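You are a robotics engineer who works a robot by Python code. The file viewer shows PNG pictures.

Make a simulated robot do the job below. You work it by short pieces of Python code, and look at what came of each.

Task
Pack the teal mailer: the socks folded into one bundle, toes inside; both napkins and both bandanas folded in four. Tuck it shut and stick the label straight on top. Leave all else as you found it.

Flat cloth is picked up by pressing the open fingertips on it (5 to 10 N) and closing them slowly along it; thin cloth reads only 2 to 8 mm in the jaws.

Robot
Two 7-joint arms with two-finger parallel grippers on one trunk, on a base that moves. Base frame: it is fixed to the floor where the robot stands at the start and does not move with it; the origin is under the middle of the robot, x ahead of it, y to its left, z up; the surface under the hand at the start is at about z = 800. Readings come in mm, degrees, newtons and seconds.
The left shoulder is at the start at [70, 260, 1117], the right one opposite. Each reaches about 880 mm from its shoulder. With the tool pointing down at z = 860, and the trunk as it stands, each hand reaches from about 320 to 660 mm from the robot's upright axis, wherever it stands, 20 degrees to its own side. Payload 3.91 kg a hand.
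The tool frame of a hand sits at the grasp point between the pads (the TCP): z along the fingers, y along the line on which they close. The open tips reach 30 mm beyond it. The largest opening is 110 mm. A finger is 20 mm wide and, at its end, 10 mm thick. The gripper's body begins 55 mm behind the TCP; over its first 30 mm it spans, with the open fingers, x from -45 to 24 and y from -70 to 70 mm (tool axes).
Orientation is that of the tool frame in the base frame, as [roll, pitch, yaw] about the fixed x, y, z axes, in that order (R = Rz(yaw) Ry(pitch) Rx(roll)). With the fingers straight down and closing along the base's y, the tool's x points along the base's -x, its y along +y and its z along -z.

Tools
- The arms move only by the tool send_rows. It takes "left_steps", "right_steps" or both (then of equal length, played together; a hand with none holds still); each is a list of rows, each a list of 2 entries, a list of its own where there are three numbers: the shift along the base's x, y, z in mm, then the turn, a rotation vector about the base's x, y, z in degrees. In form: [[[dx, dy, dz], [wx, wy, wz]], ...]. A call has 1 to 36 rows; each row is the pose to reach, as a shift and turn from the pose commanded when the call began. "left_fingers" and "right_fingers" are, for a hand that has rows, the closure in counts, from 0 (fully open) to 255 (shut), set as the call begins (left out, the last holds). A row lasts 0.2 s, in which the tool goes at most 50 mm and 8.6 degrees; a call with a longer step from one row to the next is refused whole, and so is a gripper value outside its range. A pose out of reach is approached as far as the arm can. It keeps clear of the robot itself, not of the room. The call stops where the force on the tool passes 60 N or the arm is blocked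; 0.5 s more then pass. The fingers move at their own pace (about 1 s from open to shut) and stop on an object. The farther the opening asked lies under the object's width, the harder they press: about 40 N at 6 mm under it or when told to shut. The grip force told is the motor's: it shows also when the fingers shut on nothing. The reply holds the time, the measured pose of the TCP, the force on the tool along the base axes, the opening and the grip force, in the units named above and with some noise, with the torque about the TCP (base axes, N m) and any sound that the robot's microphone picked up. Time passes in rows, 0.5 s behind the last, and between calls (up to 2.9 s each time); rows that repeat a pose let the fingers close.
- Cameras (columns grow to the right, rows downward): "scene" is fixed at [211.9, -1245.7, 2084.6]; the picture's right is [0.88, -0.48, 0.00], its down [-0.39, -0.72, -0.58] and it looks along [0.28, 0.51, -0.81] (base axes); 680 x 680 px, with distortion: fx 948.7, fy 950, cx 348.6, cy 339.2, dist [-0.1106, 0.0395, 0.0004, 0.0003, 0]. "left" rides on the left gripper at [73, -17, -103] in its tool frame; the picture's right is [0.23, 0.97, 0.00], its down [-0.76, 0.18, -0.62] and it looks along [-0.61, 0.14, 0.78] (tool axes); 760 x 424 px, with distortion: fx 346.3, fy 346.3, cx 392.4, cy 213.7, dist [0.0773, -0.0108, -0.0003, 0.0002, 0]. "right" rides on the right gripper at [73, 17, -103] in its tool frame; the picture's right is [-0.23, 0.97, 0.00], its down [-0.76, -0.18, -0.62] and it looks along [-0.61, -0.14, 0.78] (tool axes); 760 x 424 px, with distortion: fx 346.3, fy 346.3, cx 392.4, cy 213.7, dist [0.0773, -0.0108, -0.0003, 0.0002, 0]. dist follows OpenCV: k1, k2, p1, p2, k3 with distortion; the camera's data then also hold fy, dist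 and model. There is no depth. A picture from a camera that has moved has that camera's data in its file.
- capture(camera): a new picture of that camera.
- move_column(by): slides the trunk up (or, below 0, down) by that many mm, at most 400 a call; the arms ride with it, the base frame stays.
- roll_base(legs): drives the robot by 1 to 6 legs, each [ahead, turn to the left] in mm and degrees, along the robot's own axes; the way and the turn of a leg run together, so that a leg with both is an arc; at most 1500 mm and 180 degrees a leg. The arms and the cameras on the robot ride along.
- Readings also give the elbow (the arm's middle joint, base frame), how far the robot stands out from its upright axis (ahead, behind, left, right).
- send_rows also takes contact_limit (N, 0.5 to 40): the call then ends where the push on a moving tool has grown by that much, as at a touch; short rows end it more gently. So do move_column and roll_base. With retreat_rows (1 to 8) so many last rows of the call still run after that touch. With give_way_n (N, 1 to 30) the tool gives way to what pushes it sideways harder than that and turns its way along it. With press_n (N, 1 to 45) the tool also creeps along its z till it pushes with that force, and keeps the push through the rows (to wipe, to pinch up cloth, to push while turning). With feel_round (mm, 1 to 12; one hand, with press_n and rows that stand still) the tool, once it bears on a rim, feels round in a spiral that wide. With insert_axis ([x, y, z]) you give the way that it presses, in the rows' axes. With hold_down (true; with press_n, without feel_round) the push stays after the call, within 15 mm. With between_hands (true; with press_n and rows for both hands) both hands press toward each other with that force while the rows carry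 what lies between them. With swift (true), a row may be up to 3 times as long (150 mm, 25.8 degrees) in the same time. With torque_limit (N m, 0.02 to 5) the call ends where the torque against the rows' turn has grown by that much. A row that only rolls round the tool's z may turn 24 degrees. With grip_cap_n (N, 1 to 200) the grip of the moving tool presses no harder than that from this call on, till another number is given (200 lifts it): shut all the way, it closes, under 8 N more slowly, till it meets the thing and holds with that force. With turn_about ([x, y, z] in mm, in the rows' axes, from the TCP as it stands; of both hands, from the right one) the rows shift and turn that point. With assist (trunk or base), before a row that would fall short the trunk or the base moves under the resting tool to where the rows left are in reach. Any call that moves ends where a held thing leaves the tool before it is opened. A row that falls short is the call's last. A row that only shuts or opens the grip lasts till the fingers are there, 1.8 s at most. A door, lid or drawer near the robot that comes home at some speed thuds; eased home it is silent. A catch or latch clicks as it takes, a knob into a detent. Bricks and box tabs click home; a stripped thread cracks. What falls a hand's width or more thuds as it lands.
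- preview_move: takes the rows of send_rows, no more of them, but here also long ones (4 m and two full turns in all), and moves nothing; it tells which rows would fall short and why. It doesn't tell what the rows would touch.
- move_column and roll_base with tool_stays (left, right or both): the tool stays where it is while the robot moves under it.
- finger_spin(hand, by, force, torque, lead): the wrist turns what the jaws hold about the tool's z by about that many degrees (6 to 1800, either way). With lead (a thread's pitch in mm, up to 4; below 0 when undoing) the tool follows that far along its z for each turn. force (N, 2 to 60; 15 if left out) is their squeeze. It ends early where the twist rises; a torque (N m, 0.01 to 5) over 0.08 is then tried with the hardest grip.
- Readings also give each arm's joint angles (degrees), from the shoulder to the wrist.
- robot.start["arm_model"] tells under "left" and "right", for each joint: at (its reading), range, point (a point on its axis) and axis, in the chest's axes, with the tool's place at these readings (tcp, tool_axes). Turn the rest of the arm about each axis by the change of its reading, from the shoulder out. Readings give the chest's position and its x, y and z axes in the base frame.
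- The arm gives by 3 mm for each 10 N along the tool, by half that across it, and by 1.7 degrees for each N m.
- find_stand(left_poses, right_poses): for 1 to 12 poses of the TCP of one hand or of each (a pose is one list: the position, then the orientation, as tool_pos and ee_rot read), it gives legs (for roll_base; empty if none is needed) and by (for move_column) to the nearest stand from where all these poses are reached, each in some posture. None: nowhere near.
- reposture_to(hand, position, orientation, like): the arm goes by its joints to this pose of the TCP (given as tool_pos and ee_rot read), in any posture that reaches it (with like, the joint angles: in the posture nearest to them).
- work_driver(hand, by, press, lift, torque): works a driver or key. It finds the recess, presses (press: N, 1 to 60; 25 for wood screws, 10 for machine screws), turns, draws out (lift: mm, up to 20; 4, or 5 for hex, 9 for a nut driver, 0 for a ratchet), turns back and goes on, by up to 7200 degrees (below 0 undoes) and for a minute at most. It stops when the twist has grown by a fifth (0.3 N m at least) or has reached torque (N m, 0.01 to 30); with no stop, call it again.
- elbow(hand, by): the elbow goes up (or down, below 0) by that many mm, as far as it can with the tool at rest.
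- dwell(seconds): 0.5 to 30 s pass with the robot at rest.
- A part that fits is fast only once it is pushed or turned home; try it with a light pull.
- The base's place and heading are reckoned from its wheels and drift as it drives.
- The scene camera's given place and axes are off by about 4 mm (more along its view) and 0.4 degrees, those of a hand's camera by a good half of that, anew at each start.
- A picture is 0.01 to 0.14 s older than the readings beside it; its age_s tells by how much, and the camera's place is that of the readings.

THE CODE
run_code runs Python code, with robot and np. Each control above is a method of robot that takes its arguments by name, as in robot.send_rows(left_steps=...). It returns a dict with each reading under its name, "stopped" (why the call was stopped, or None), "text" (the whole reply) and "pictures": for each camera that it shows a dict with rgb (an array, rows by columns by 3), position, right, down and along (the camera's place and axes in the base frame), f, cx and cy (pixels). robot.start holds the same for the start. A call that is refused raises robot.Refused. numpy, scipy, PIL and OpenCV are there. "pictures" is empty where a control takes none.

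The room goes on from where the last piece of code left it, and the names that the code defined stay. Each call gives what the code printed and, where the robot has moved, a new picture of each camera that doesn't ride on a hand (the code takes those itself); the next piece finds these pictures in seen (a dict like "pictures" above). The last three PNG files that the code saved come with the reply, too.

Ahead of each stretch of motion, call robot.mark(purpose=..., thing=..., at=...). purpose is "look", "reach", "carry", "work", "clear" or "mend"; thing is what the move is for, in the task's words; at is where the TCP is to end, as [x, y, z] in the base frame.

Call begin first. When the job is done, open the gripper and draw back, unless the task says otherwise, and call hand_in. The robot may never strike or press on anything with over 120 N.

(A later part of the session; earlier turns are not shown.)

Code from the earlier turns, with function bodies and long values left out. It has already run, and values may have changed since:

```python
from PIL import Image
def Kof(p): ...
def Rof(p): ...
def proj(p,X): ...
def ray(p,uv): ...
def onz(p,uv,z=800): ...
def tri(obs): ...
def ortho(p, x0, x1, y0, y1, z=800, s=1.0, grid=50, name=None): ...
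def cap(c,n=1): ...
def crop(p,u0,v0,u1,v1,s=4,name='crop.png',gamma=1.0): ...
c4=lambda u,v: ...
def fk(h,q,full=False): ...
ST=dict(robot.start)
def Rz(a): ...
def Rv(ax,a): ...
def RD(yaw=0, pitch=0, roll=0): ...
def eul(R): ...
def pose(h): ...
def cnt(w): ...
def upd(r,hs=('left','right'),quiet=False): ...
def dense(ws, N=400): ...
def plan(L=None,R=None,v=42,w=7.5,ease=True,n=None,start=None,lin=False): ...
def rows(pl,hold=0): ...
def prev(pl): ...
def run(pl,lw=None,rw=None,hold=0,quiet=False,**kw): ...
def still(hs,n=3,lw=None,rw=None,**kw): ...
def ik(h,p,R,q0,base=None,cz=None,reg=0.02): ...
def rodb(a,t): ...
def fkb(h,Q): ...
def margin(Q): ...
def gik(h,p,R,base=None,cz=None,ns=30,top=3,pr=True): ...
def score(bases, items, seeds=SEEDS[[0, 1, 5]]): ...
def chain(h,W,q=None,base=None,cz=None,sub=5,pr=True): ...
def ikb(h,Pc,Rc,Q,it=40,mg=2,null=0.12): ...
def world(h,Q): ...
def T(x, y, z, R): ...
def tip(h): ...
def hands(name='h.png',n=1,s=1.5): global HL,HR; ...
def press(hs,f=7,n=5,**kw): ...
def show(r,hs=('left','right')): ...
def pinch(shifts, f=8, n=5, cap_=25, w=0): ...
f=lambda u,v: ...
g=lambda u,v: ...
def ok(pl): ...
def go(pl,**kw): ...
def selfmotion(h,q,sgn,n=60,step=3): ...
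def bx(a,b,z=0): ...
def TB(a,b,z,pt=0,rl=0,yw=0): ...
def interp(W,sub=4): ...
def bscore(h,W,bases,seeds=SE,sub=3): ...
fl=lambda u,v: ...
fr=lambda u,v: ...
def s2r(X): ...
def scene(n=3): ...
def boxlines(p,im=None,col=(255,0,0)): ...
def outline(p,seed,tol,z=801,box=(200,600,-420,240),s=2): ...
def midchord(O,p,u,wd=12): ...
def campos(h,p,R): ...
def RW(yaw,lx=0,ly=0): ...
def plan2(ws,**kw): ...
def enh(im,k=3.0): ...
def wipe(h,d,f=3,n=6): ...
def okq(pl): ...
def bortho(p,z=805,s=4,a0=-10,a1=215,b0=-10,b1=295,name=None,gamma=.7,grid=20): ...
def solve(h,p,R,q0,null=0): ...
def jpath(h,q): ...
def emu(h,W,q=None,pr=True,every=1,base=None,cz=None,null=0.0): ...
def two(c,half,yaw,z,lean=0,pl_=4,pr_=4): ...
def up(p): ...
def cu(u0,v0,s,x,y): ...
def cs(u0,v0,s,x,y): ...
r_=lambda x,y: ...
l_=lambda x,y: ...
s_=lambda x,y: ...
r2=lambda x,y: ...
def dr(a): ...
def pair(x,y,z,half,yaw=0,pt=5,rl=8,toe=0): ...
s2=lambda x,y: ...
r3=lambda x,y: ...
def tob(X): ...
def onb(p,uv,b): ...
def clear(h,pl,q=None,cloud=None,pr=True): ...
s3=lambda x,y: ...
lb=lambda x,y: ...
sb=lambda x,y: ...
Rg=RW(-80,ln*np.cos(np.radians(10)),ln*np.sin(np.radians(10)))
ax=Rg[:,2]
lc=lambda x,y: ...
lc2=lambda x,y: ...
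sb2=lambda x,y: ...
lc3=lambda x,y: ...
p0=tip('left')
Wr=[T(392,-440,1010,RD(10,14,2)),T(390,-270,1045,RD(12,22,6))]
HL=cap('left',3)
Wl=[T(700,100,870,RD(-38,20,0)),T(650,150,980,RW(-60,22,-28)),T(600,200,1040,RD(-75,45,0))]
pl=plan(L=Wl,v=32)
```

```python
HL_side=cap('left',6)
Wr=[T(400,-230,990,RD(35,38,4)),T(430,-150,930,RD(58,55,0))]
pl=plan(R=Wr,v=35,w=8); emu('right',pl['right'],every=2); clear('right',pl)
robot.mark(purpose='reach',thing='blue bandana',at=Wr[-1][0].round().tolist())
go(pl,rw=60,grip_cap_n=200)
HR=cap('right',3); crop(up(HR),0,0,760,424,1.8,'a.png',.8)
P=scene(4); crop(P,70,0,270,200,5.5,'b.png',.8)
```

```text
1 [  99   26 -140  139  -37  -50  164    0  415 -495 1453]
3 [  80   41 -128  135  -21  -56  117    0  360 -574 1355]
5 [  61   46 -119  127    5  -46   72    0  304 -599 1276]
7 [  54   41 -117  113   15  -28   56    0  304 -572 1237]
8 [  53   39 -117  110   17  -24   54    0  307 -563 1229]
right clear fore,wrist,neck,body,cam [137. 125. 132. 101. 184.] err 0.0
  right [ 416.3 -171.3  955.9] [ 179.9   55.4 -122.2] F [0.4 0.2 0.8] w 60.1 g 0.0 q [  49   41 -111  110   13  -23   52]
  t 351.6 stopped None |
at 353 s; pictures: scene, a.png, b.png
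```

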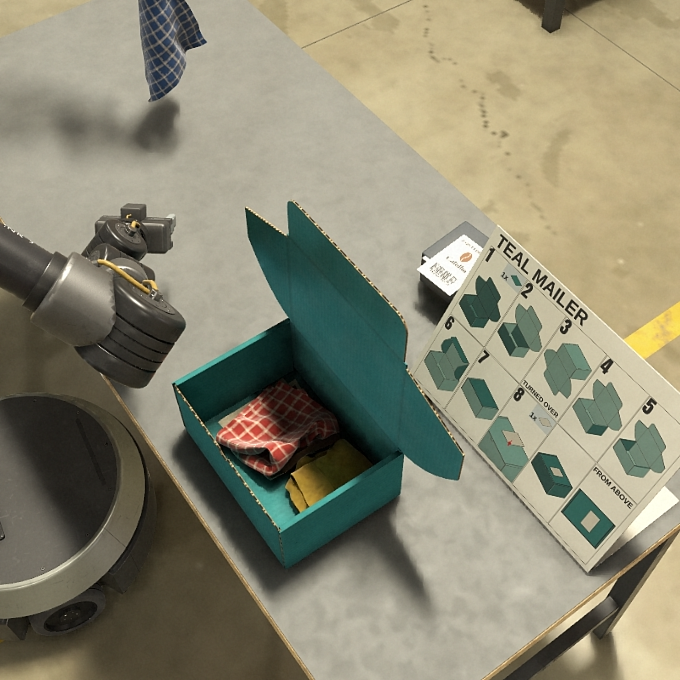

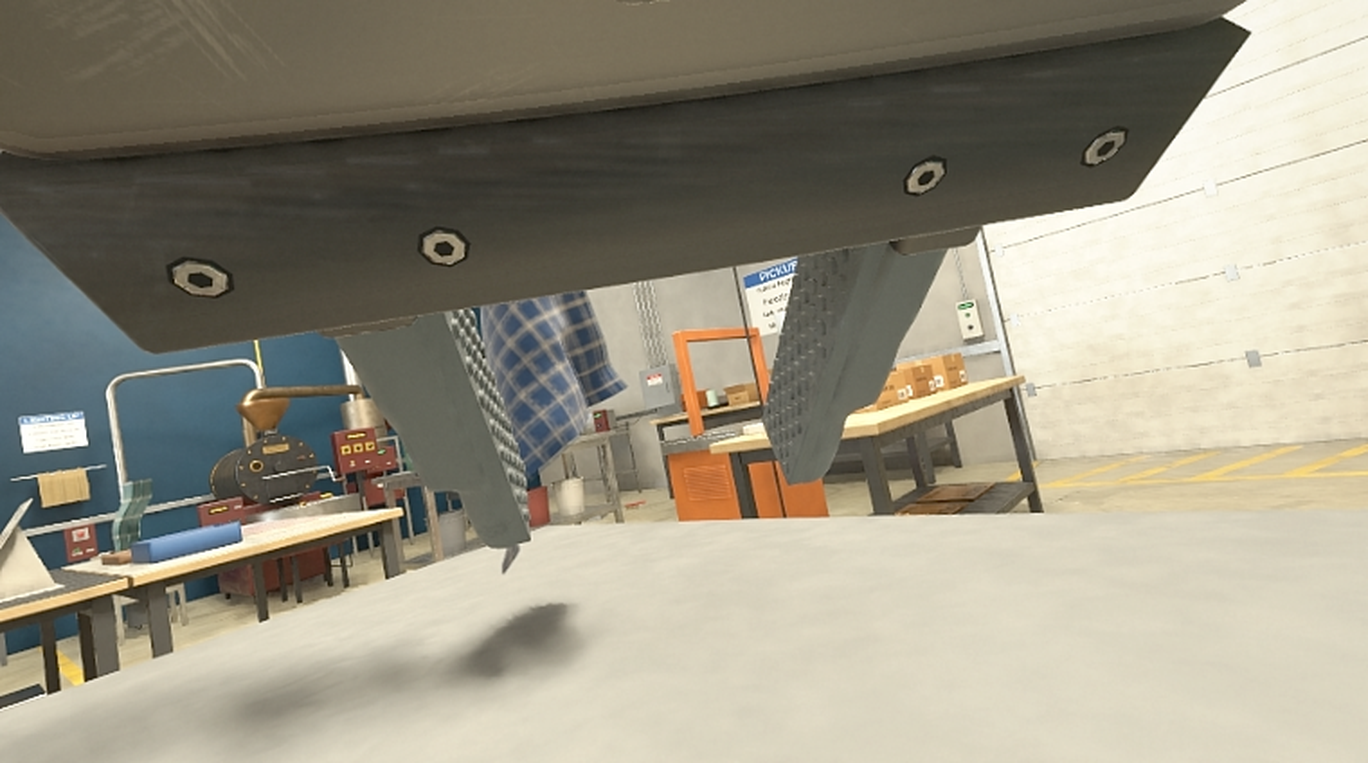

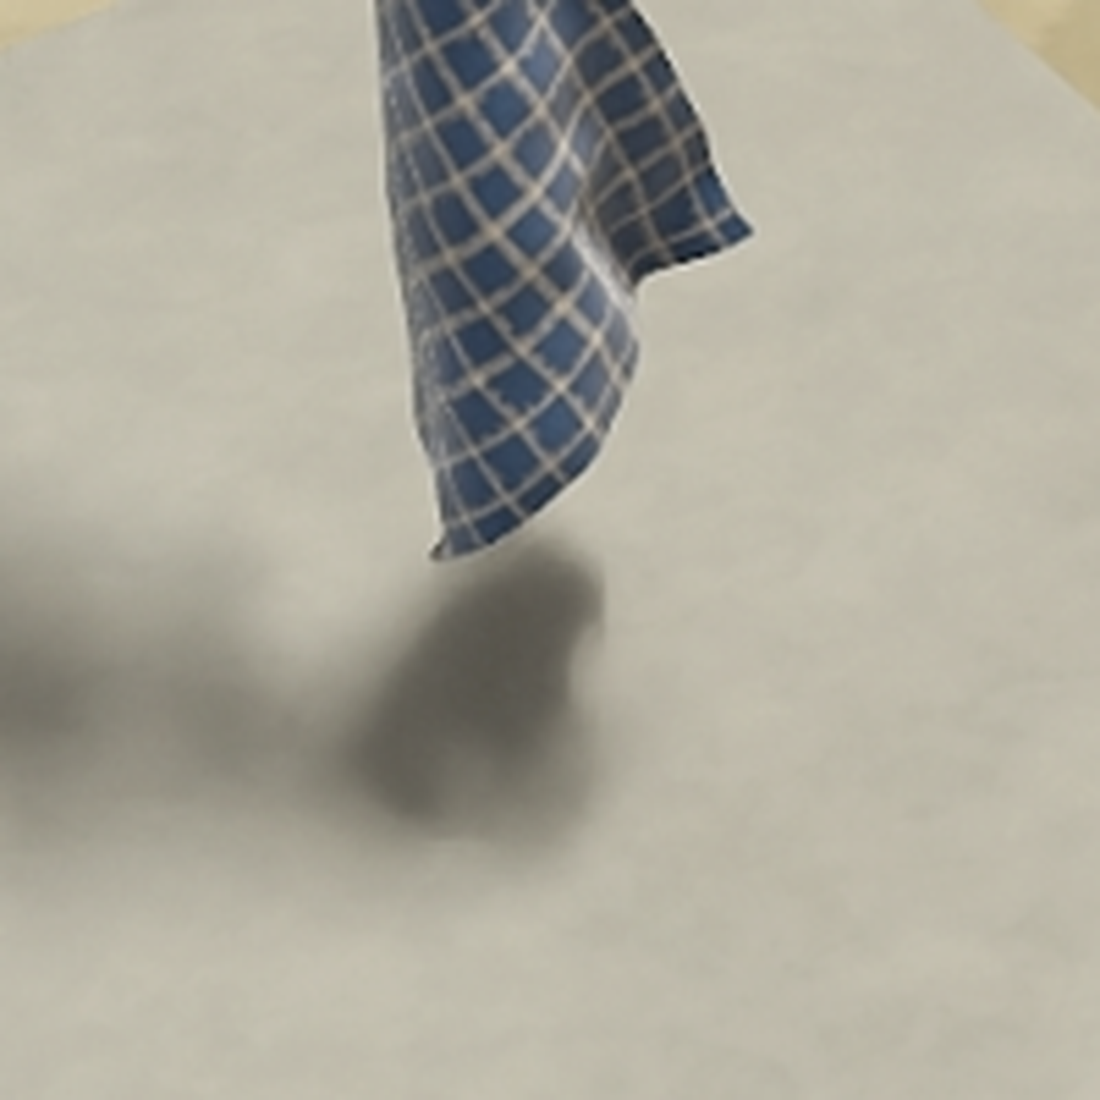

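```python
HR=cap('right',8); P=scene(8)
crop(up(HR),255,150,365,330,7,'a.png',.8); crop(P,160,0,220,70,16,'b.png',.7)
ra=lambda x,y:cu(0,0,1.8,x,y); sa=lambda x,y:cs(70,0,5.5,x,y)
print(tri([(HR,ra(627,388)),(P,sa(753,232))]),tri([(HR,ra(503,573)),(P,sa(430,558))]),tip('left'))
```

```text
(array([671.3, 182.3, 983. ]), [array([1.9, 0.4]), array([1.6, 0.7])]) (array([550.8, 235. , 850.8]), [array([2. , 0.1]), array([1.5, 0.4])]) [ 599.5  200.1 1206.5]
at 353 s; pictures: a.png, b.png
```

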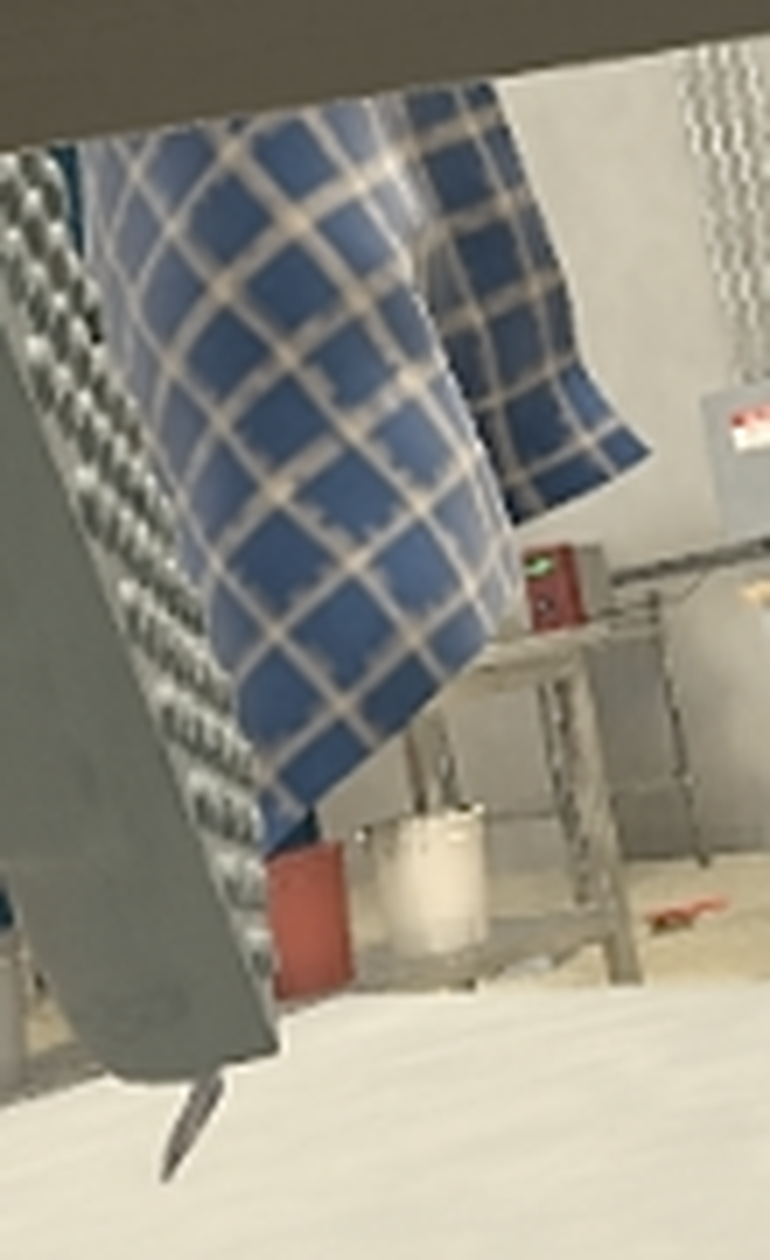

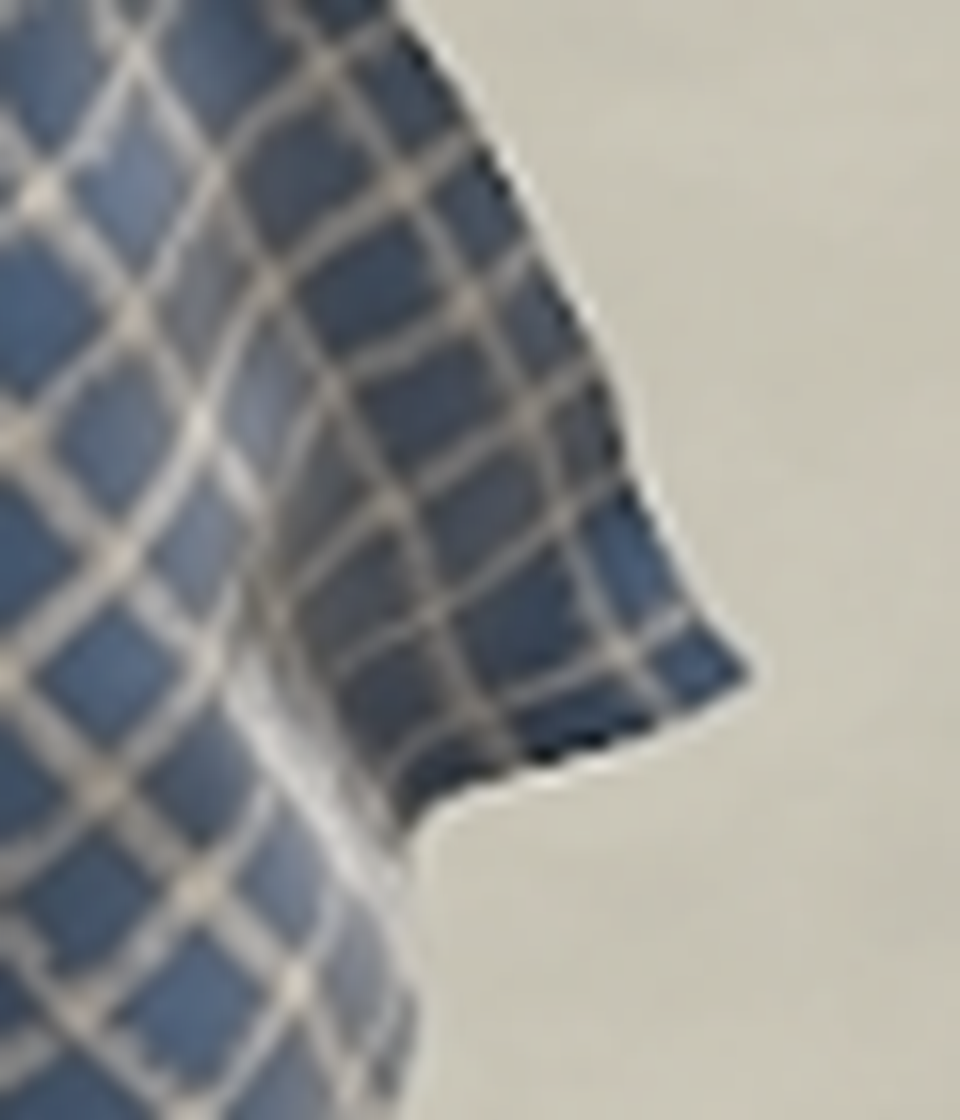

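```python
rb=lambda x,y:cu(255,150,7,x,y); sc_=lambda x,y:cs(160,0,16,x,y)
FP=[tri([(HR,rb(*a)),(P,sc_(*b))])[0] for a,b in (((650,452),(755,678)),((590,440),(622,655)),((515,485),(490,720)),((553,368),(570,520)),((490,400),(435,612)),((535,287),(530,415)),((512,202),(475,298)))]
FP=np.array(FP); print(FP); c=FP.mean(0); print('normal',np.linalg.svd(FP-c)[2][2])
for rot,pt in ((-40,42),(-55,38),(-75,30)):
    tl=np.array([430,10,1206.]); Rr=Rz(rot); C=tl+Rr@(FP[0]-tip('left'))
    pl=plan(L=[T(*tl,RD(-75+rot,pt))]); E=emu('left',pl['left'],pr=False)
    pr=plan(R=[T(*C,RD(180-10+rot,58))]); F=emu('right',pr['right'],pr=False); print(rot,C,E[-1].round(),F[-1].round())
```

```text
[[ 670.5  180.7  984.3]
 [ 656.8  185.   989.5]
 [ 640.8  192.4  981.9]
 [ 653.7  189.  1007.2]
 [ 635.4  188.5 1001.5]
 [ 649.8  184.8 1025.8]
 [ 645.   181.6 1045.2]]
normal [0.3 1.  0.1]
-40 [471.9 -50.5 983.7] [  82.   39.  -74.  113.  -69.   25.   56.    0.  386.  393. 1392.] [  76.    5. -126.   58.  -19.   59.   38.    0.  432. -355. 1316.]
-55 [454.8 -59.2 983.7] [  88.   32.  -80.  105.  -76.   32.   40.    0.  412.  353. 1418.] [  74.   18. -118.   78.  -16.   37.   46.    0.  417. -435. 1307.]
-75 [429.6 -63.6 983.7] [  95.   23.  -88.  100.  -83.   34.   20.    0.  434.  296. 1460.] [  67.   29. -113.   98.   -9.    9.   54.    0.  381. -500. 1280.]
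at 353 s; pictures: none, as the robot has not moved
```

```python
tl=np.array([430,10,1206.]); Rr=Rz(-50); C=tl+Rr@(FP[0]-tip('left')); Rg=RD(113,58)
Wl=[T(520,100,1210,RD(-100,43)),T(*tl,RD(-125,41))]
Wr=[T(455,-165,965,RD(85,57)),T(*(C-75*Rg[:,2]),Rg)]
pl=plan(L=Wl,R=Wr,v=24,w=5); clear('right',pl); clear('left',pl)
robot.mark(purpose='reach',thing='blue bandana',at=C.round().tolist())
go(pl,rw=40,hold=3)
HR=cap('right',3); crop(up(HR),200,100,600,424,3,'a.png',.8)
P=scene(4); crop(P,40,0,260,250,5,'b.png',.8)
```

```text
right clear fore,wrist,neck,body,cam [-14. -11.  13.  33.  17.] err 0.0
left clear fore,wrist,neck,body,cam [489. 446. 436. 391. 472.] err 0.0
  left [ 441.1   26.4 1235.1] [179.6  41.1  54.6] F [ 0.  -0.5  0.3] w 2.0 g 24.1 q [ 87  36 -81 108 -70  32  45]
  right [ 495.9 -138.5 1048.5] [-179.6   57.8  -66.7] F [0.  0.9 0.4] w 39.9 g 0.0 q [  78   25 -117   81  -19   41   46]
  t 356.6 stopped None |
at 360 s; pictures: scene, a.png, b.png
```

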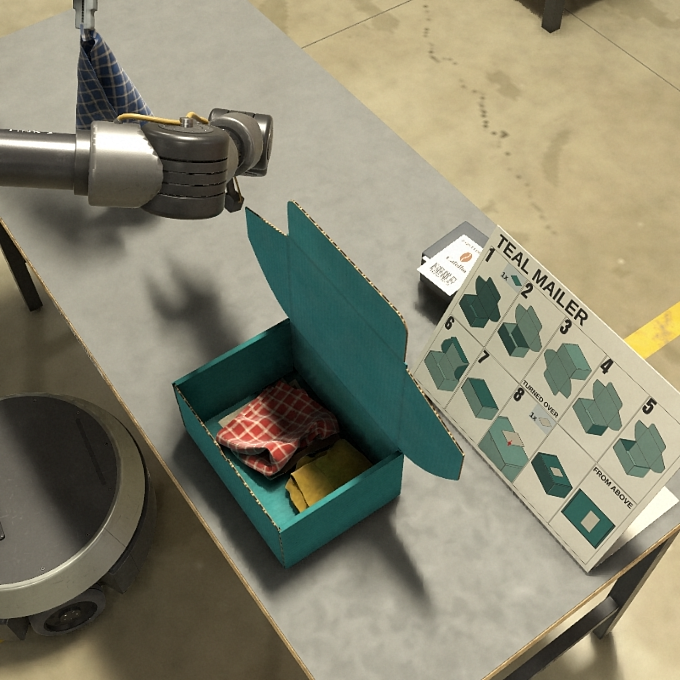

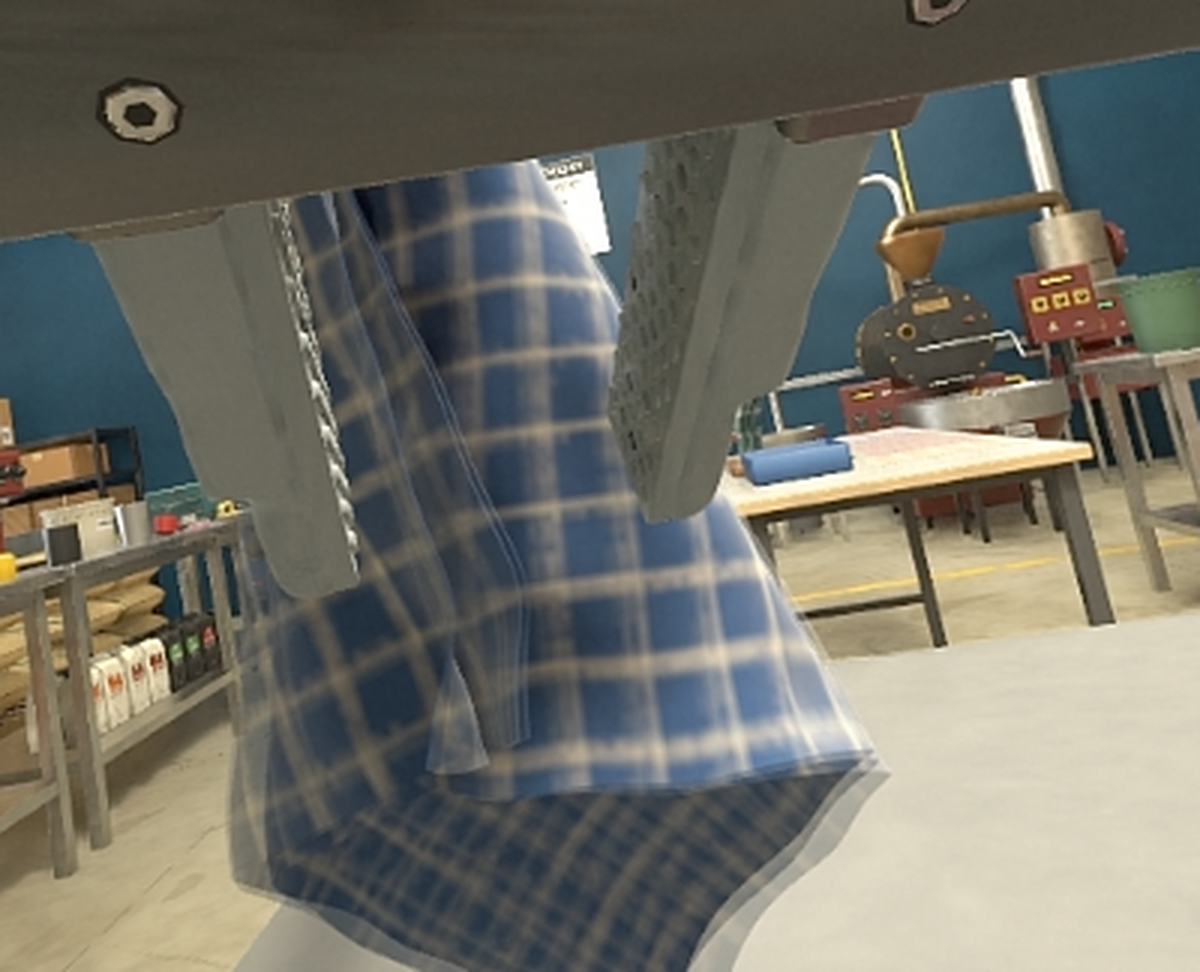

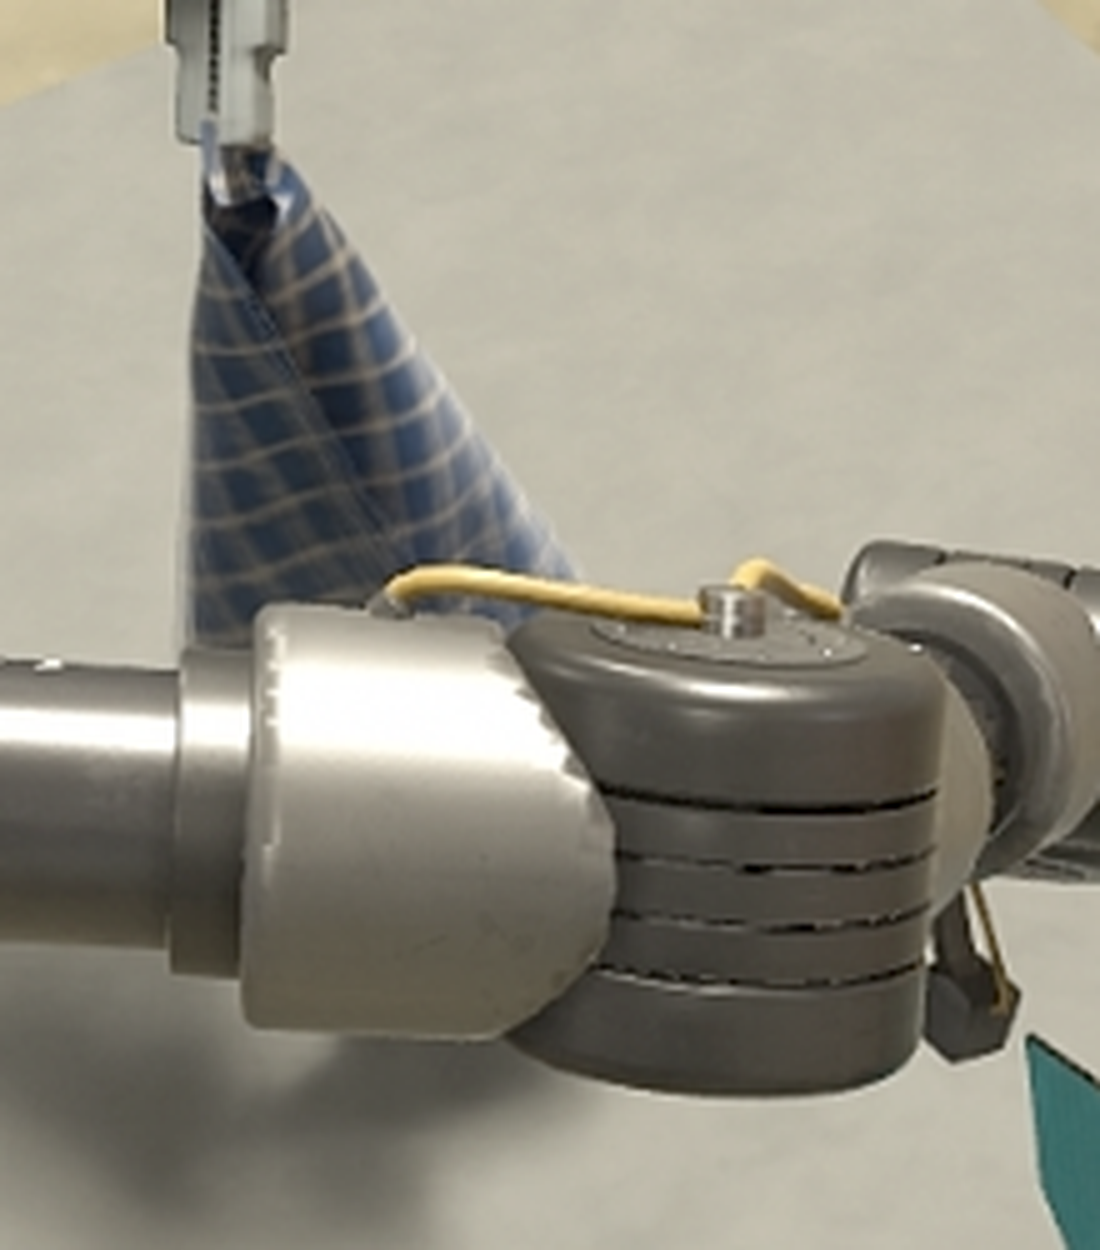

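```python
o=clear('right',{'right':[pose('right')]}); print(world('right',ST['right_joint angles'])[2].round())
ims=[]
for i in range(4):
    HR=cap('right',1); ims.append(crop(up(HR),260,140,520,424,2.2,None,.8)); print(HR.get('age_s'))
Image.fromarray(np.vstack([np.hstack(ims[:2]),np.hstack(ims[2:])])).save('a.png')
P=scene(1); crop(P,230,190,480,500,3,'b.png',.7)
```

```text
right clear fore,wrist,neck,body,cam [28. 32. 51. 83. 30.] err 0.0
[[[  70. -268. 1426.]
  [  69. -340. 1426.]
  [ 170. -390. 1406.]
  [ 412. -480. 1342.]
  [ 537. -330. 1211.]
  [ 558. -287. 1150.]
  [ 540. -244. 1121.]]]
0.092
0.092
0.092
0.092
at 360 s; pictures: a.png, b.png
```

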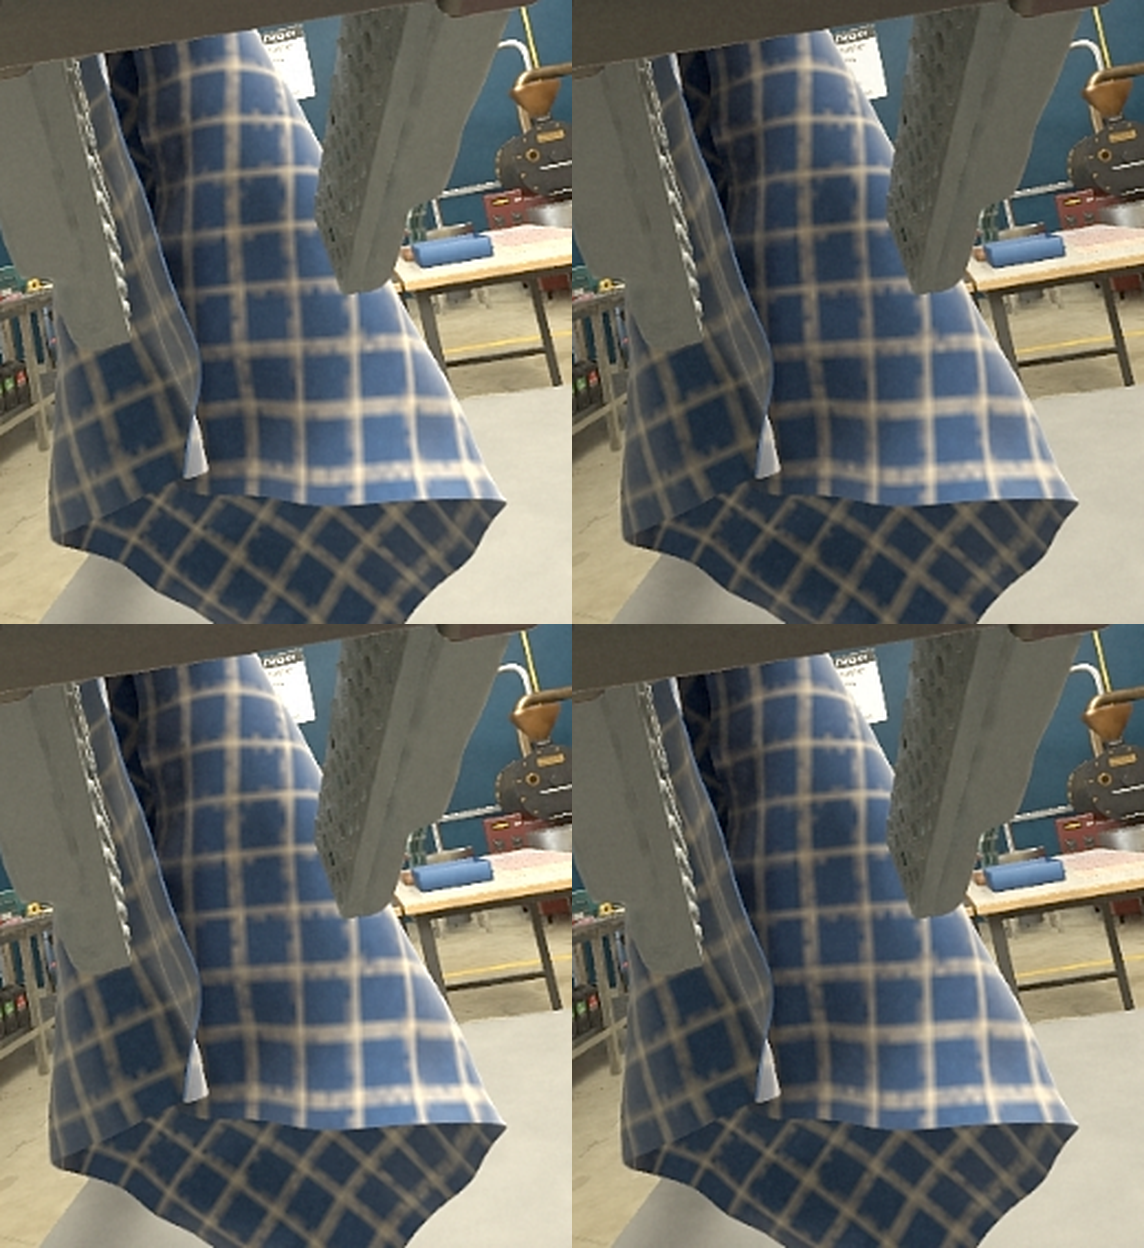

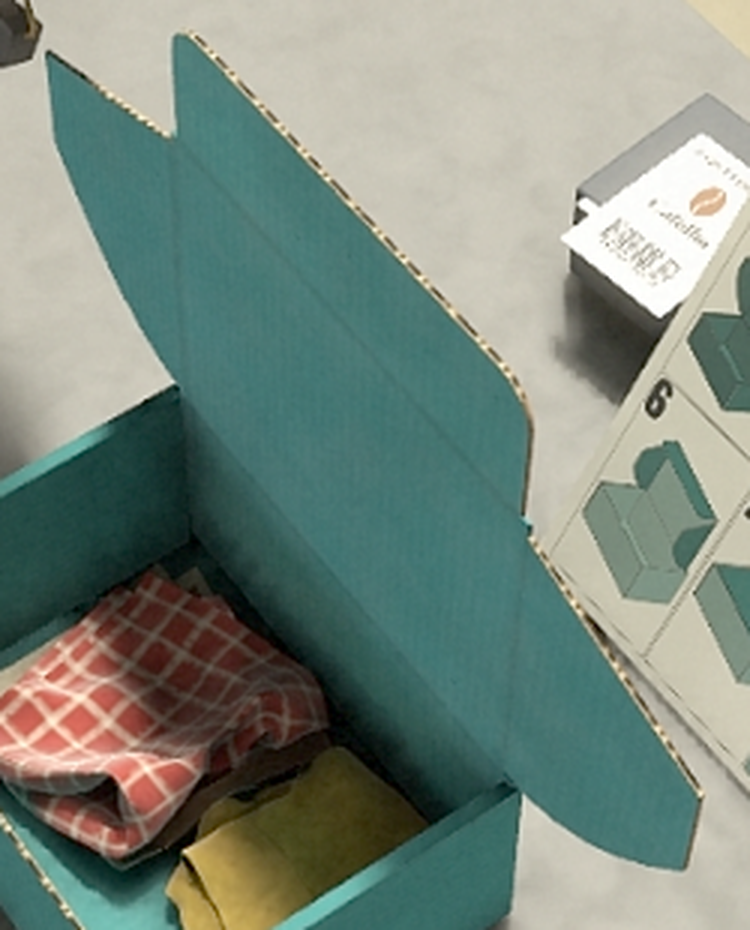

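```python
HR=cap('right',6); rc=lambda x,y:cu(260,140,2.2,x,y)
def toc(p,X,u0,v0,s): return ((np.array([759,423])-proj(p,np.atleast_2d(X))-[u0,v0]+.5)*s).round()
FQ=tip('left')+(FP-[599.5,200.1,1206.5])@Rr.T
print(FQ,toc(HR,FQ,260,140,2.2),HR['position'])
d=ray(HR,rc(185,478))[0]
for t in (120,140,160,180,200): print(t,HR['position']+t*d)
d=ray(HR,rc(200,370))[0]
for t in (120,140,160,180,200): print(' ',t,HR['position']+t*d)
crop(up(HR),270,250,400,400,8,'a.png',.7)
HL=cap('left',3); crop(up(HL),200,200,560,424,3,'b.png',.7)
```

```text
[[ 460.7  -56.6  983.7]
 [ 455.1  -43.4  988.9]
 [ 450.5  -26.4  981.3]
 [ 456.2  -38.5 1006.7]
 [ 444.1  -24.8 1000.9]
 [ 450.5  -38.2 1025.2]
 [ 445.   -36.6 1044.6]] [[242. 448.]
 [232. 417.]
 [238. 428.]
 [229. 351.]
 [208. 366.]
 [200. 292.]
 [174. 232.]] [ 529.1 -261.6 1041.9]
120 [ 484.4 -155.3 1008.6]
140 [ 477.  -137.6 1003.1]
160 [ 469.6 -119.9  997.5]
180 [ 462.1 -102.2  992. ]
200 [454.7 -84.5 986.4]
  120 [ 487.8 -150.6 1022.2]
  140 [ 480.9 -132.2 1019. ]
  160 [ 474.1 -113.7 1015.7]
  180 [ 467.2  -95.2 1012.4]
  200 [ 460.3  -76.7 1009.1]
at 360 s; pictures: a.png, b.png
```

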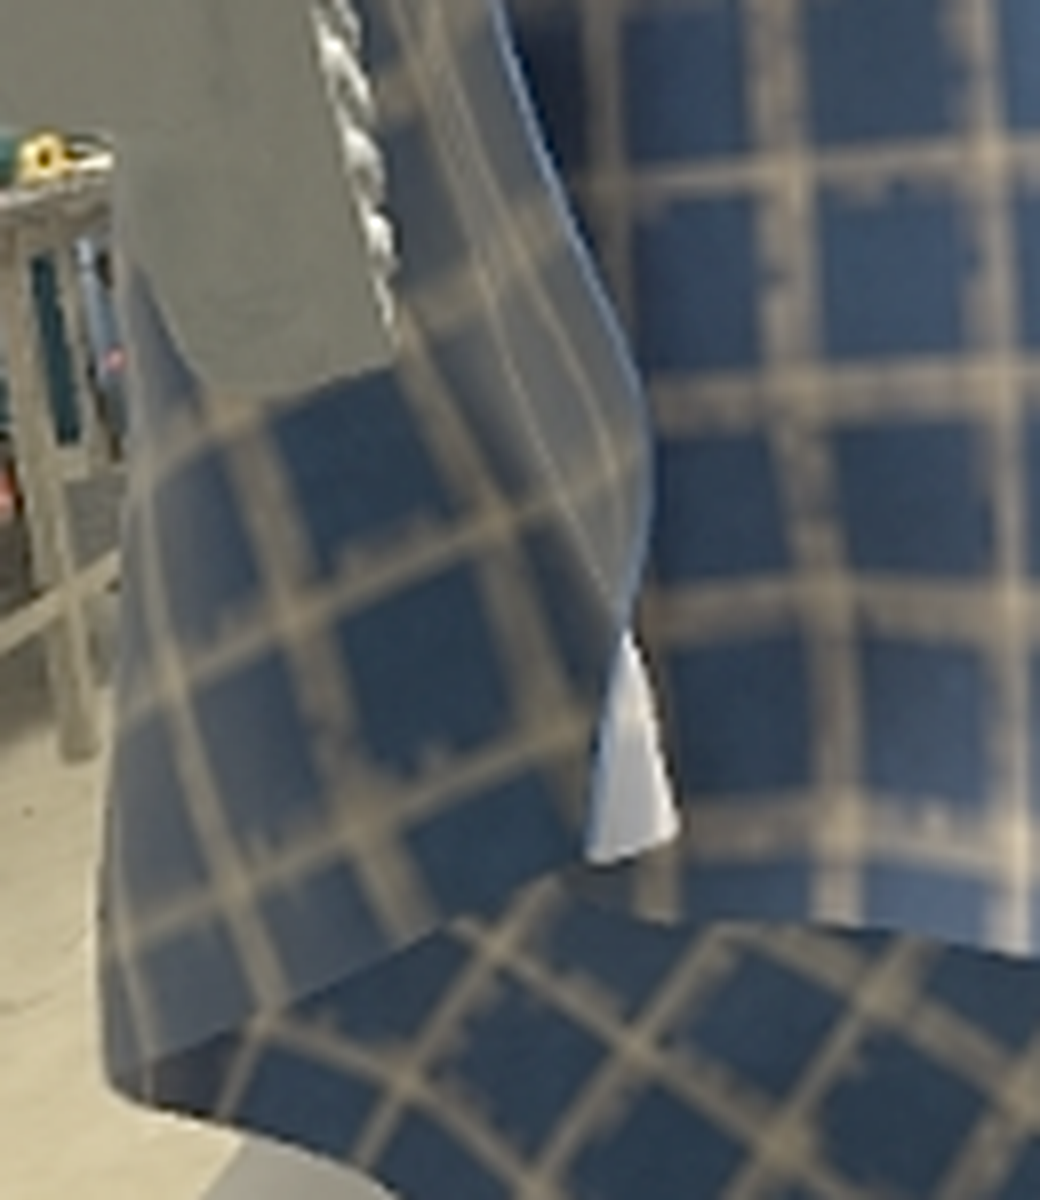

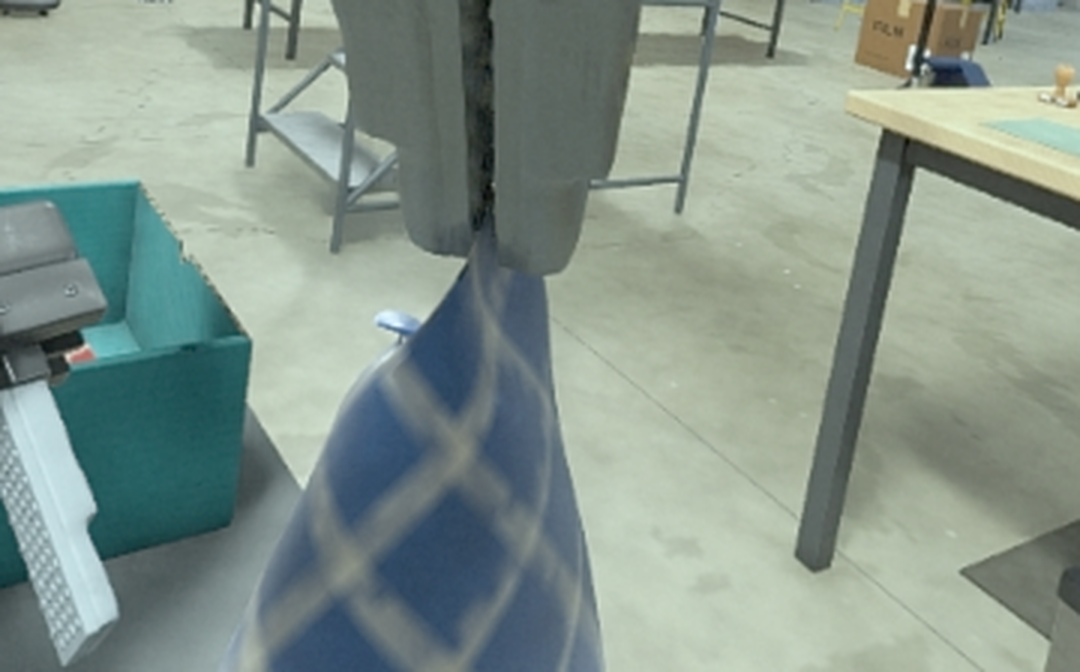

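```python
HRa=HR; rd=lambda x,y:cu(270,250,8,x,y)
def safe(h,pl,m=15):
    o=clear(h,pl)
    if o.min()<m: raise RuntimeError('too near the lid')
Rg=RD(112,66); C=np.array([446,-64,980.]); tgt=C+27*np.r_[dr(112),0]+[0,0,6]
W=[T(*(tgt-48*Rg[:,2]),Rg)]
pl=plan(R=W,v=18,w=4); safe('right',pl); go(pl)
HR=cap('right',4); crop(up(HR),270,200,460,424,5,'a.png',.7); print(toc(HR,C,270,200,5))
```

```text
right clear fore,wrist,neck,body,cam [ 5. 13. 51. 90. 38.] err 0.0
Traceback (most recent call last):
  File "code143", line 7, in <module>
    pl=plan(R=W,v=18,w=4); safe('right',pl); go(pl)
                           ~~~~^^^^^^^^^^^^
  File "code143", line 4, in safe
    if o.min()<m: raise RuntimeError('too near the lid')
                  ^^^^^^^^^^^^^^^^^^^^^^^^^^^^^^^^^^^^^^
RuntimeError: too near the lid
at 360 s; pictures: none, as the robot has not moved
```

```python
Rg=RD(112,58); W=[T(*(tgt-45*Rg[:,2]),Rg)]
pl=plan(R=W,v=18,w=4); safe('right',pl); go(pl)
HR=cap('right',4); crop(up(HR),270,200,460,424,5,'a.png',.7); print(toc(HR,C,270,200,5))
```

```text
right clear fore,wrist,neck,body,cam [29. 32. 54. 90. 36.] err 0.0
  right [ 459.8  -97.9 1033.9] [179.6  58.2 -68.3] F [0.  0.9 0.7] w 39.9 g 0.0 q [  75   23 -115   86  -18   32   48]
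  t 361.7 stopped None | 
[[561. 747.]]
at 363 s; pictures: scene, a.png
```

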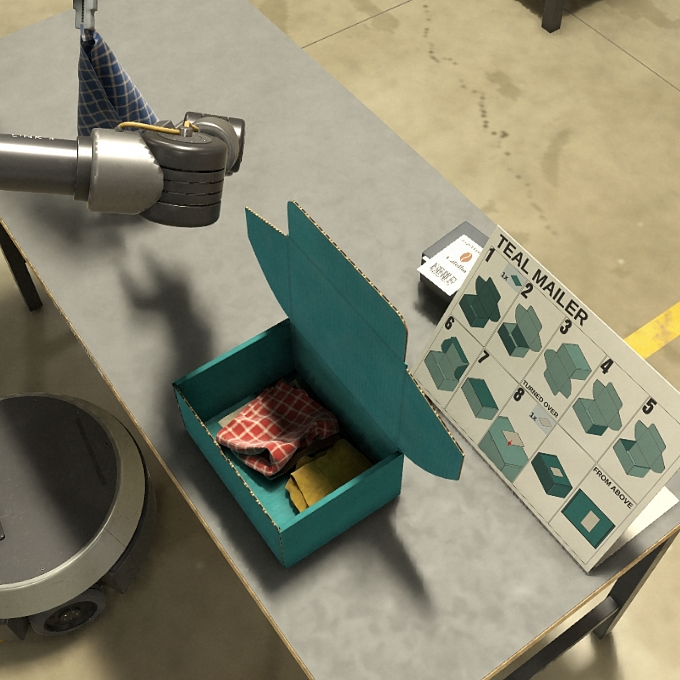

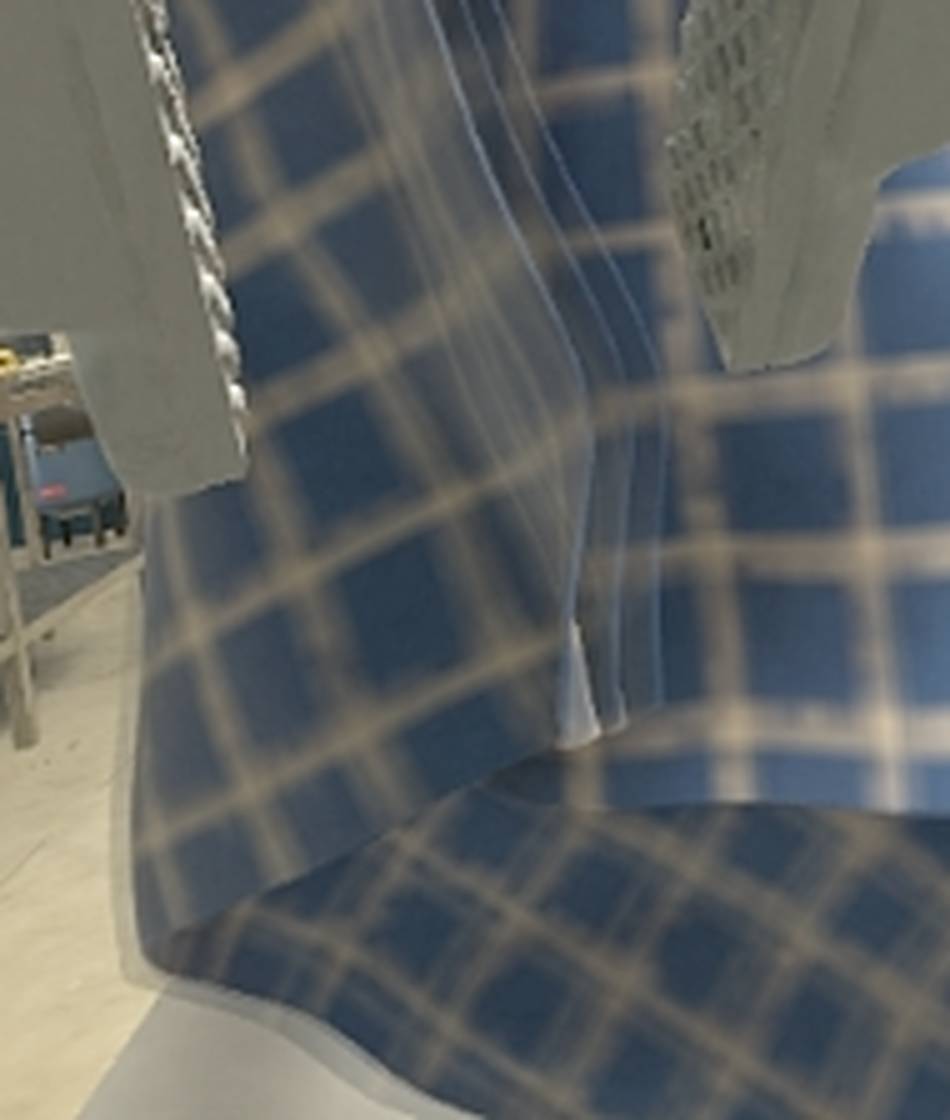

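```python
t2=tgt+[2,1,-7]
pl=plan(R=[T(*t2,Rg)],v=18); safe('right',pl); go(pl)
HR=cap('right',1); a=crop(up(HR),270,170,460,370,3.5,None,.7)
still(('right',),3,rw=0,grip_cap_n=25)
HR=cap('right',1); b=crop(up(HR),270,170,460,370,3.5,None,.7)
Image.fromarray(np.hstack([a,b])).save('a.png')
```

```text
right clear fore,wrist,neck,body,cam [ 40.  47.  91. 141.  88.] err 0.0
  right [ 447.1  -61.8 1003.6] [-179.8   57.8  -67.7] F [0.  0.8 0.9] w 39.9 g 0.1 q [  71   18 -115   82  -17   29   47]
  t 363.9 stopped None | 
  right [ 447.1  -61.4 1003.1] [-180.    57.8  -67.9] F [0.  1.  0.5] w 1.7 g 24.2 q [  71   18 -115   82  -17   29   47]
  t 367.1 stopped None |
at 368 s; pictures: scene, a.png
```

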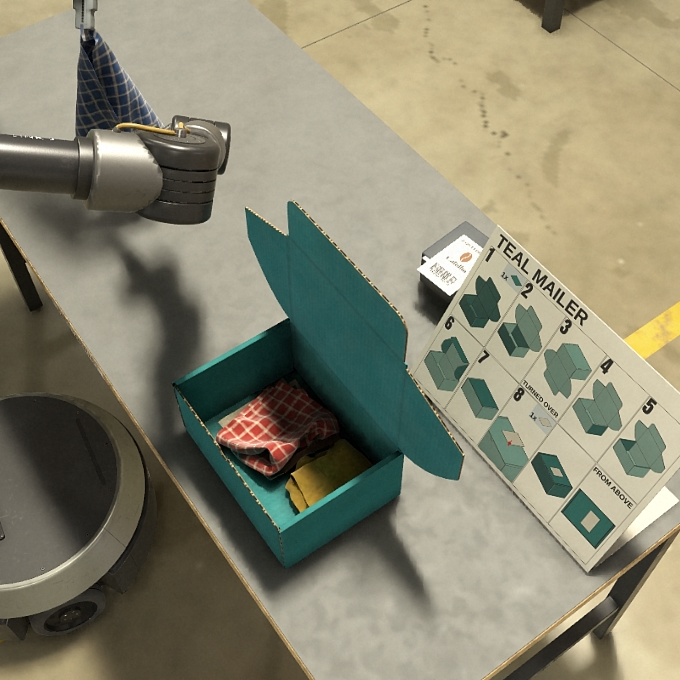

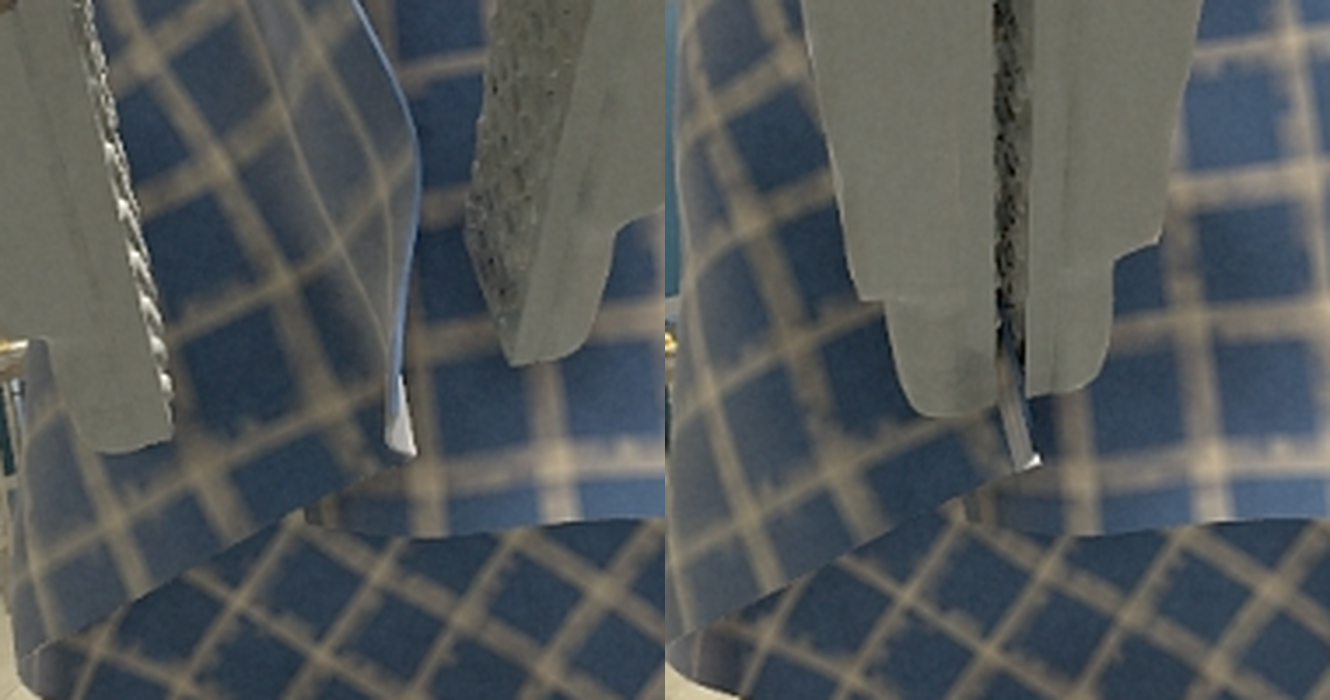

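```python
def bl(x,y,z,half=106,lean=0,pl_=50,pr_=12,dzl=10):
    Rl=Rv([0,1,0],-lean)@RD(-90,pl_); Rr=Rv([0,1,0],-lean)@RD(90,pr_)
    L=T(x,y+half,z+dzl,Rl); L[0][2]-=10*abs(Rl[2,0]); return L,T(x,y-half,z,Rr)
Wl=[T(465,70,1178,RD(-108,45)),bl(520,10,1100)[0]]
Wr=[T(470,-75,1025,RD(101,38)),bl(520,10,1100)[1]]
pl=plan(L=Wl,R=Wr,v=16,w=4.5); safe('right',pl)
print([round(float(np.linalg.norm((a[0]+30*a[1][:,2])-(b[0]+30*b[1][:,2])))) for a,b in zip(pl['left'],pl['right'])])
emu('right',pl['right'],every=4);emu('left',pl['left'],every=4)
robot.mark(purpose='work',thing='blue bandana',at=Wr[-1][0].round().tolist())
go(pl,hold=2)
hands(n=1); P=scene(1); crop(P,60,0,300,260,4.5,'b.png',.8)
```

```text
right clear fore,wrist,neck,body,cam [ 53.  70. 117. 159.  88.] err 0.0
[228, 224, 220, 217, 214, 210, 207, 205, 204, 205, 207, 210, 212]
1 [  72   19 -115   84  -18   26   48    0  413 -441 1300]
5 [  82   21 -115   96  -28   10   61    0  425 -454 1362]
9 [  93   15 -114   99  -42    4   78    0  441 -417 1431]
13 [ 100    7 -115   93  -54   10   87    0  444 -364 1481]
1 [  87   37  -81  108  -69   31   45    0  395  382 1413]
5 [  82   47  -79  107  -65   29   48    0  356  432 1391]
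9 [  75   52  -79  103  -58   26   48    0  325  457 1365]
13 [  68   54  -79   98  -51   23   46    0  311  464 1340]
  left [ 520.3  139.  1129.4] [-179.9   49.8   90.4] F [-0.4 -0.2  0.5] w 2.0 g 23.7 q [ 68  54 -78  98 -51  23  46]
  right [ 520.6 -102.4 1131.9] [-179.7   11.9  -89.8] F [-0.1  0.2  0.3] w 1.7 g 24.0 q [ 101    7 -116   94  -52   10   88]
  t 370.8 stopped None |
at 373 s; pictures: scene, h.png, b.png
```

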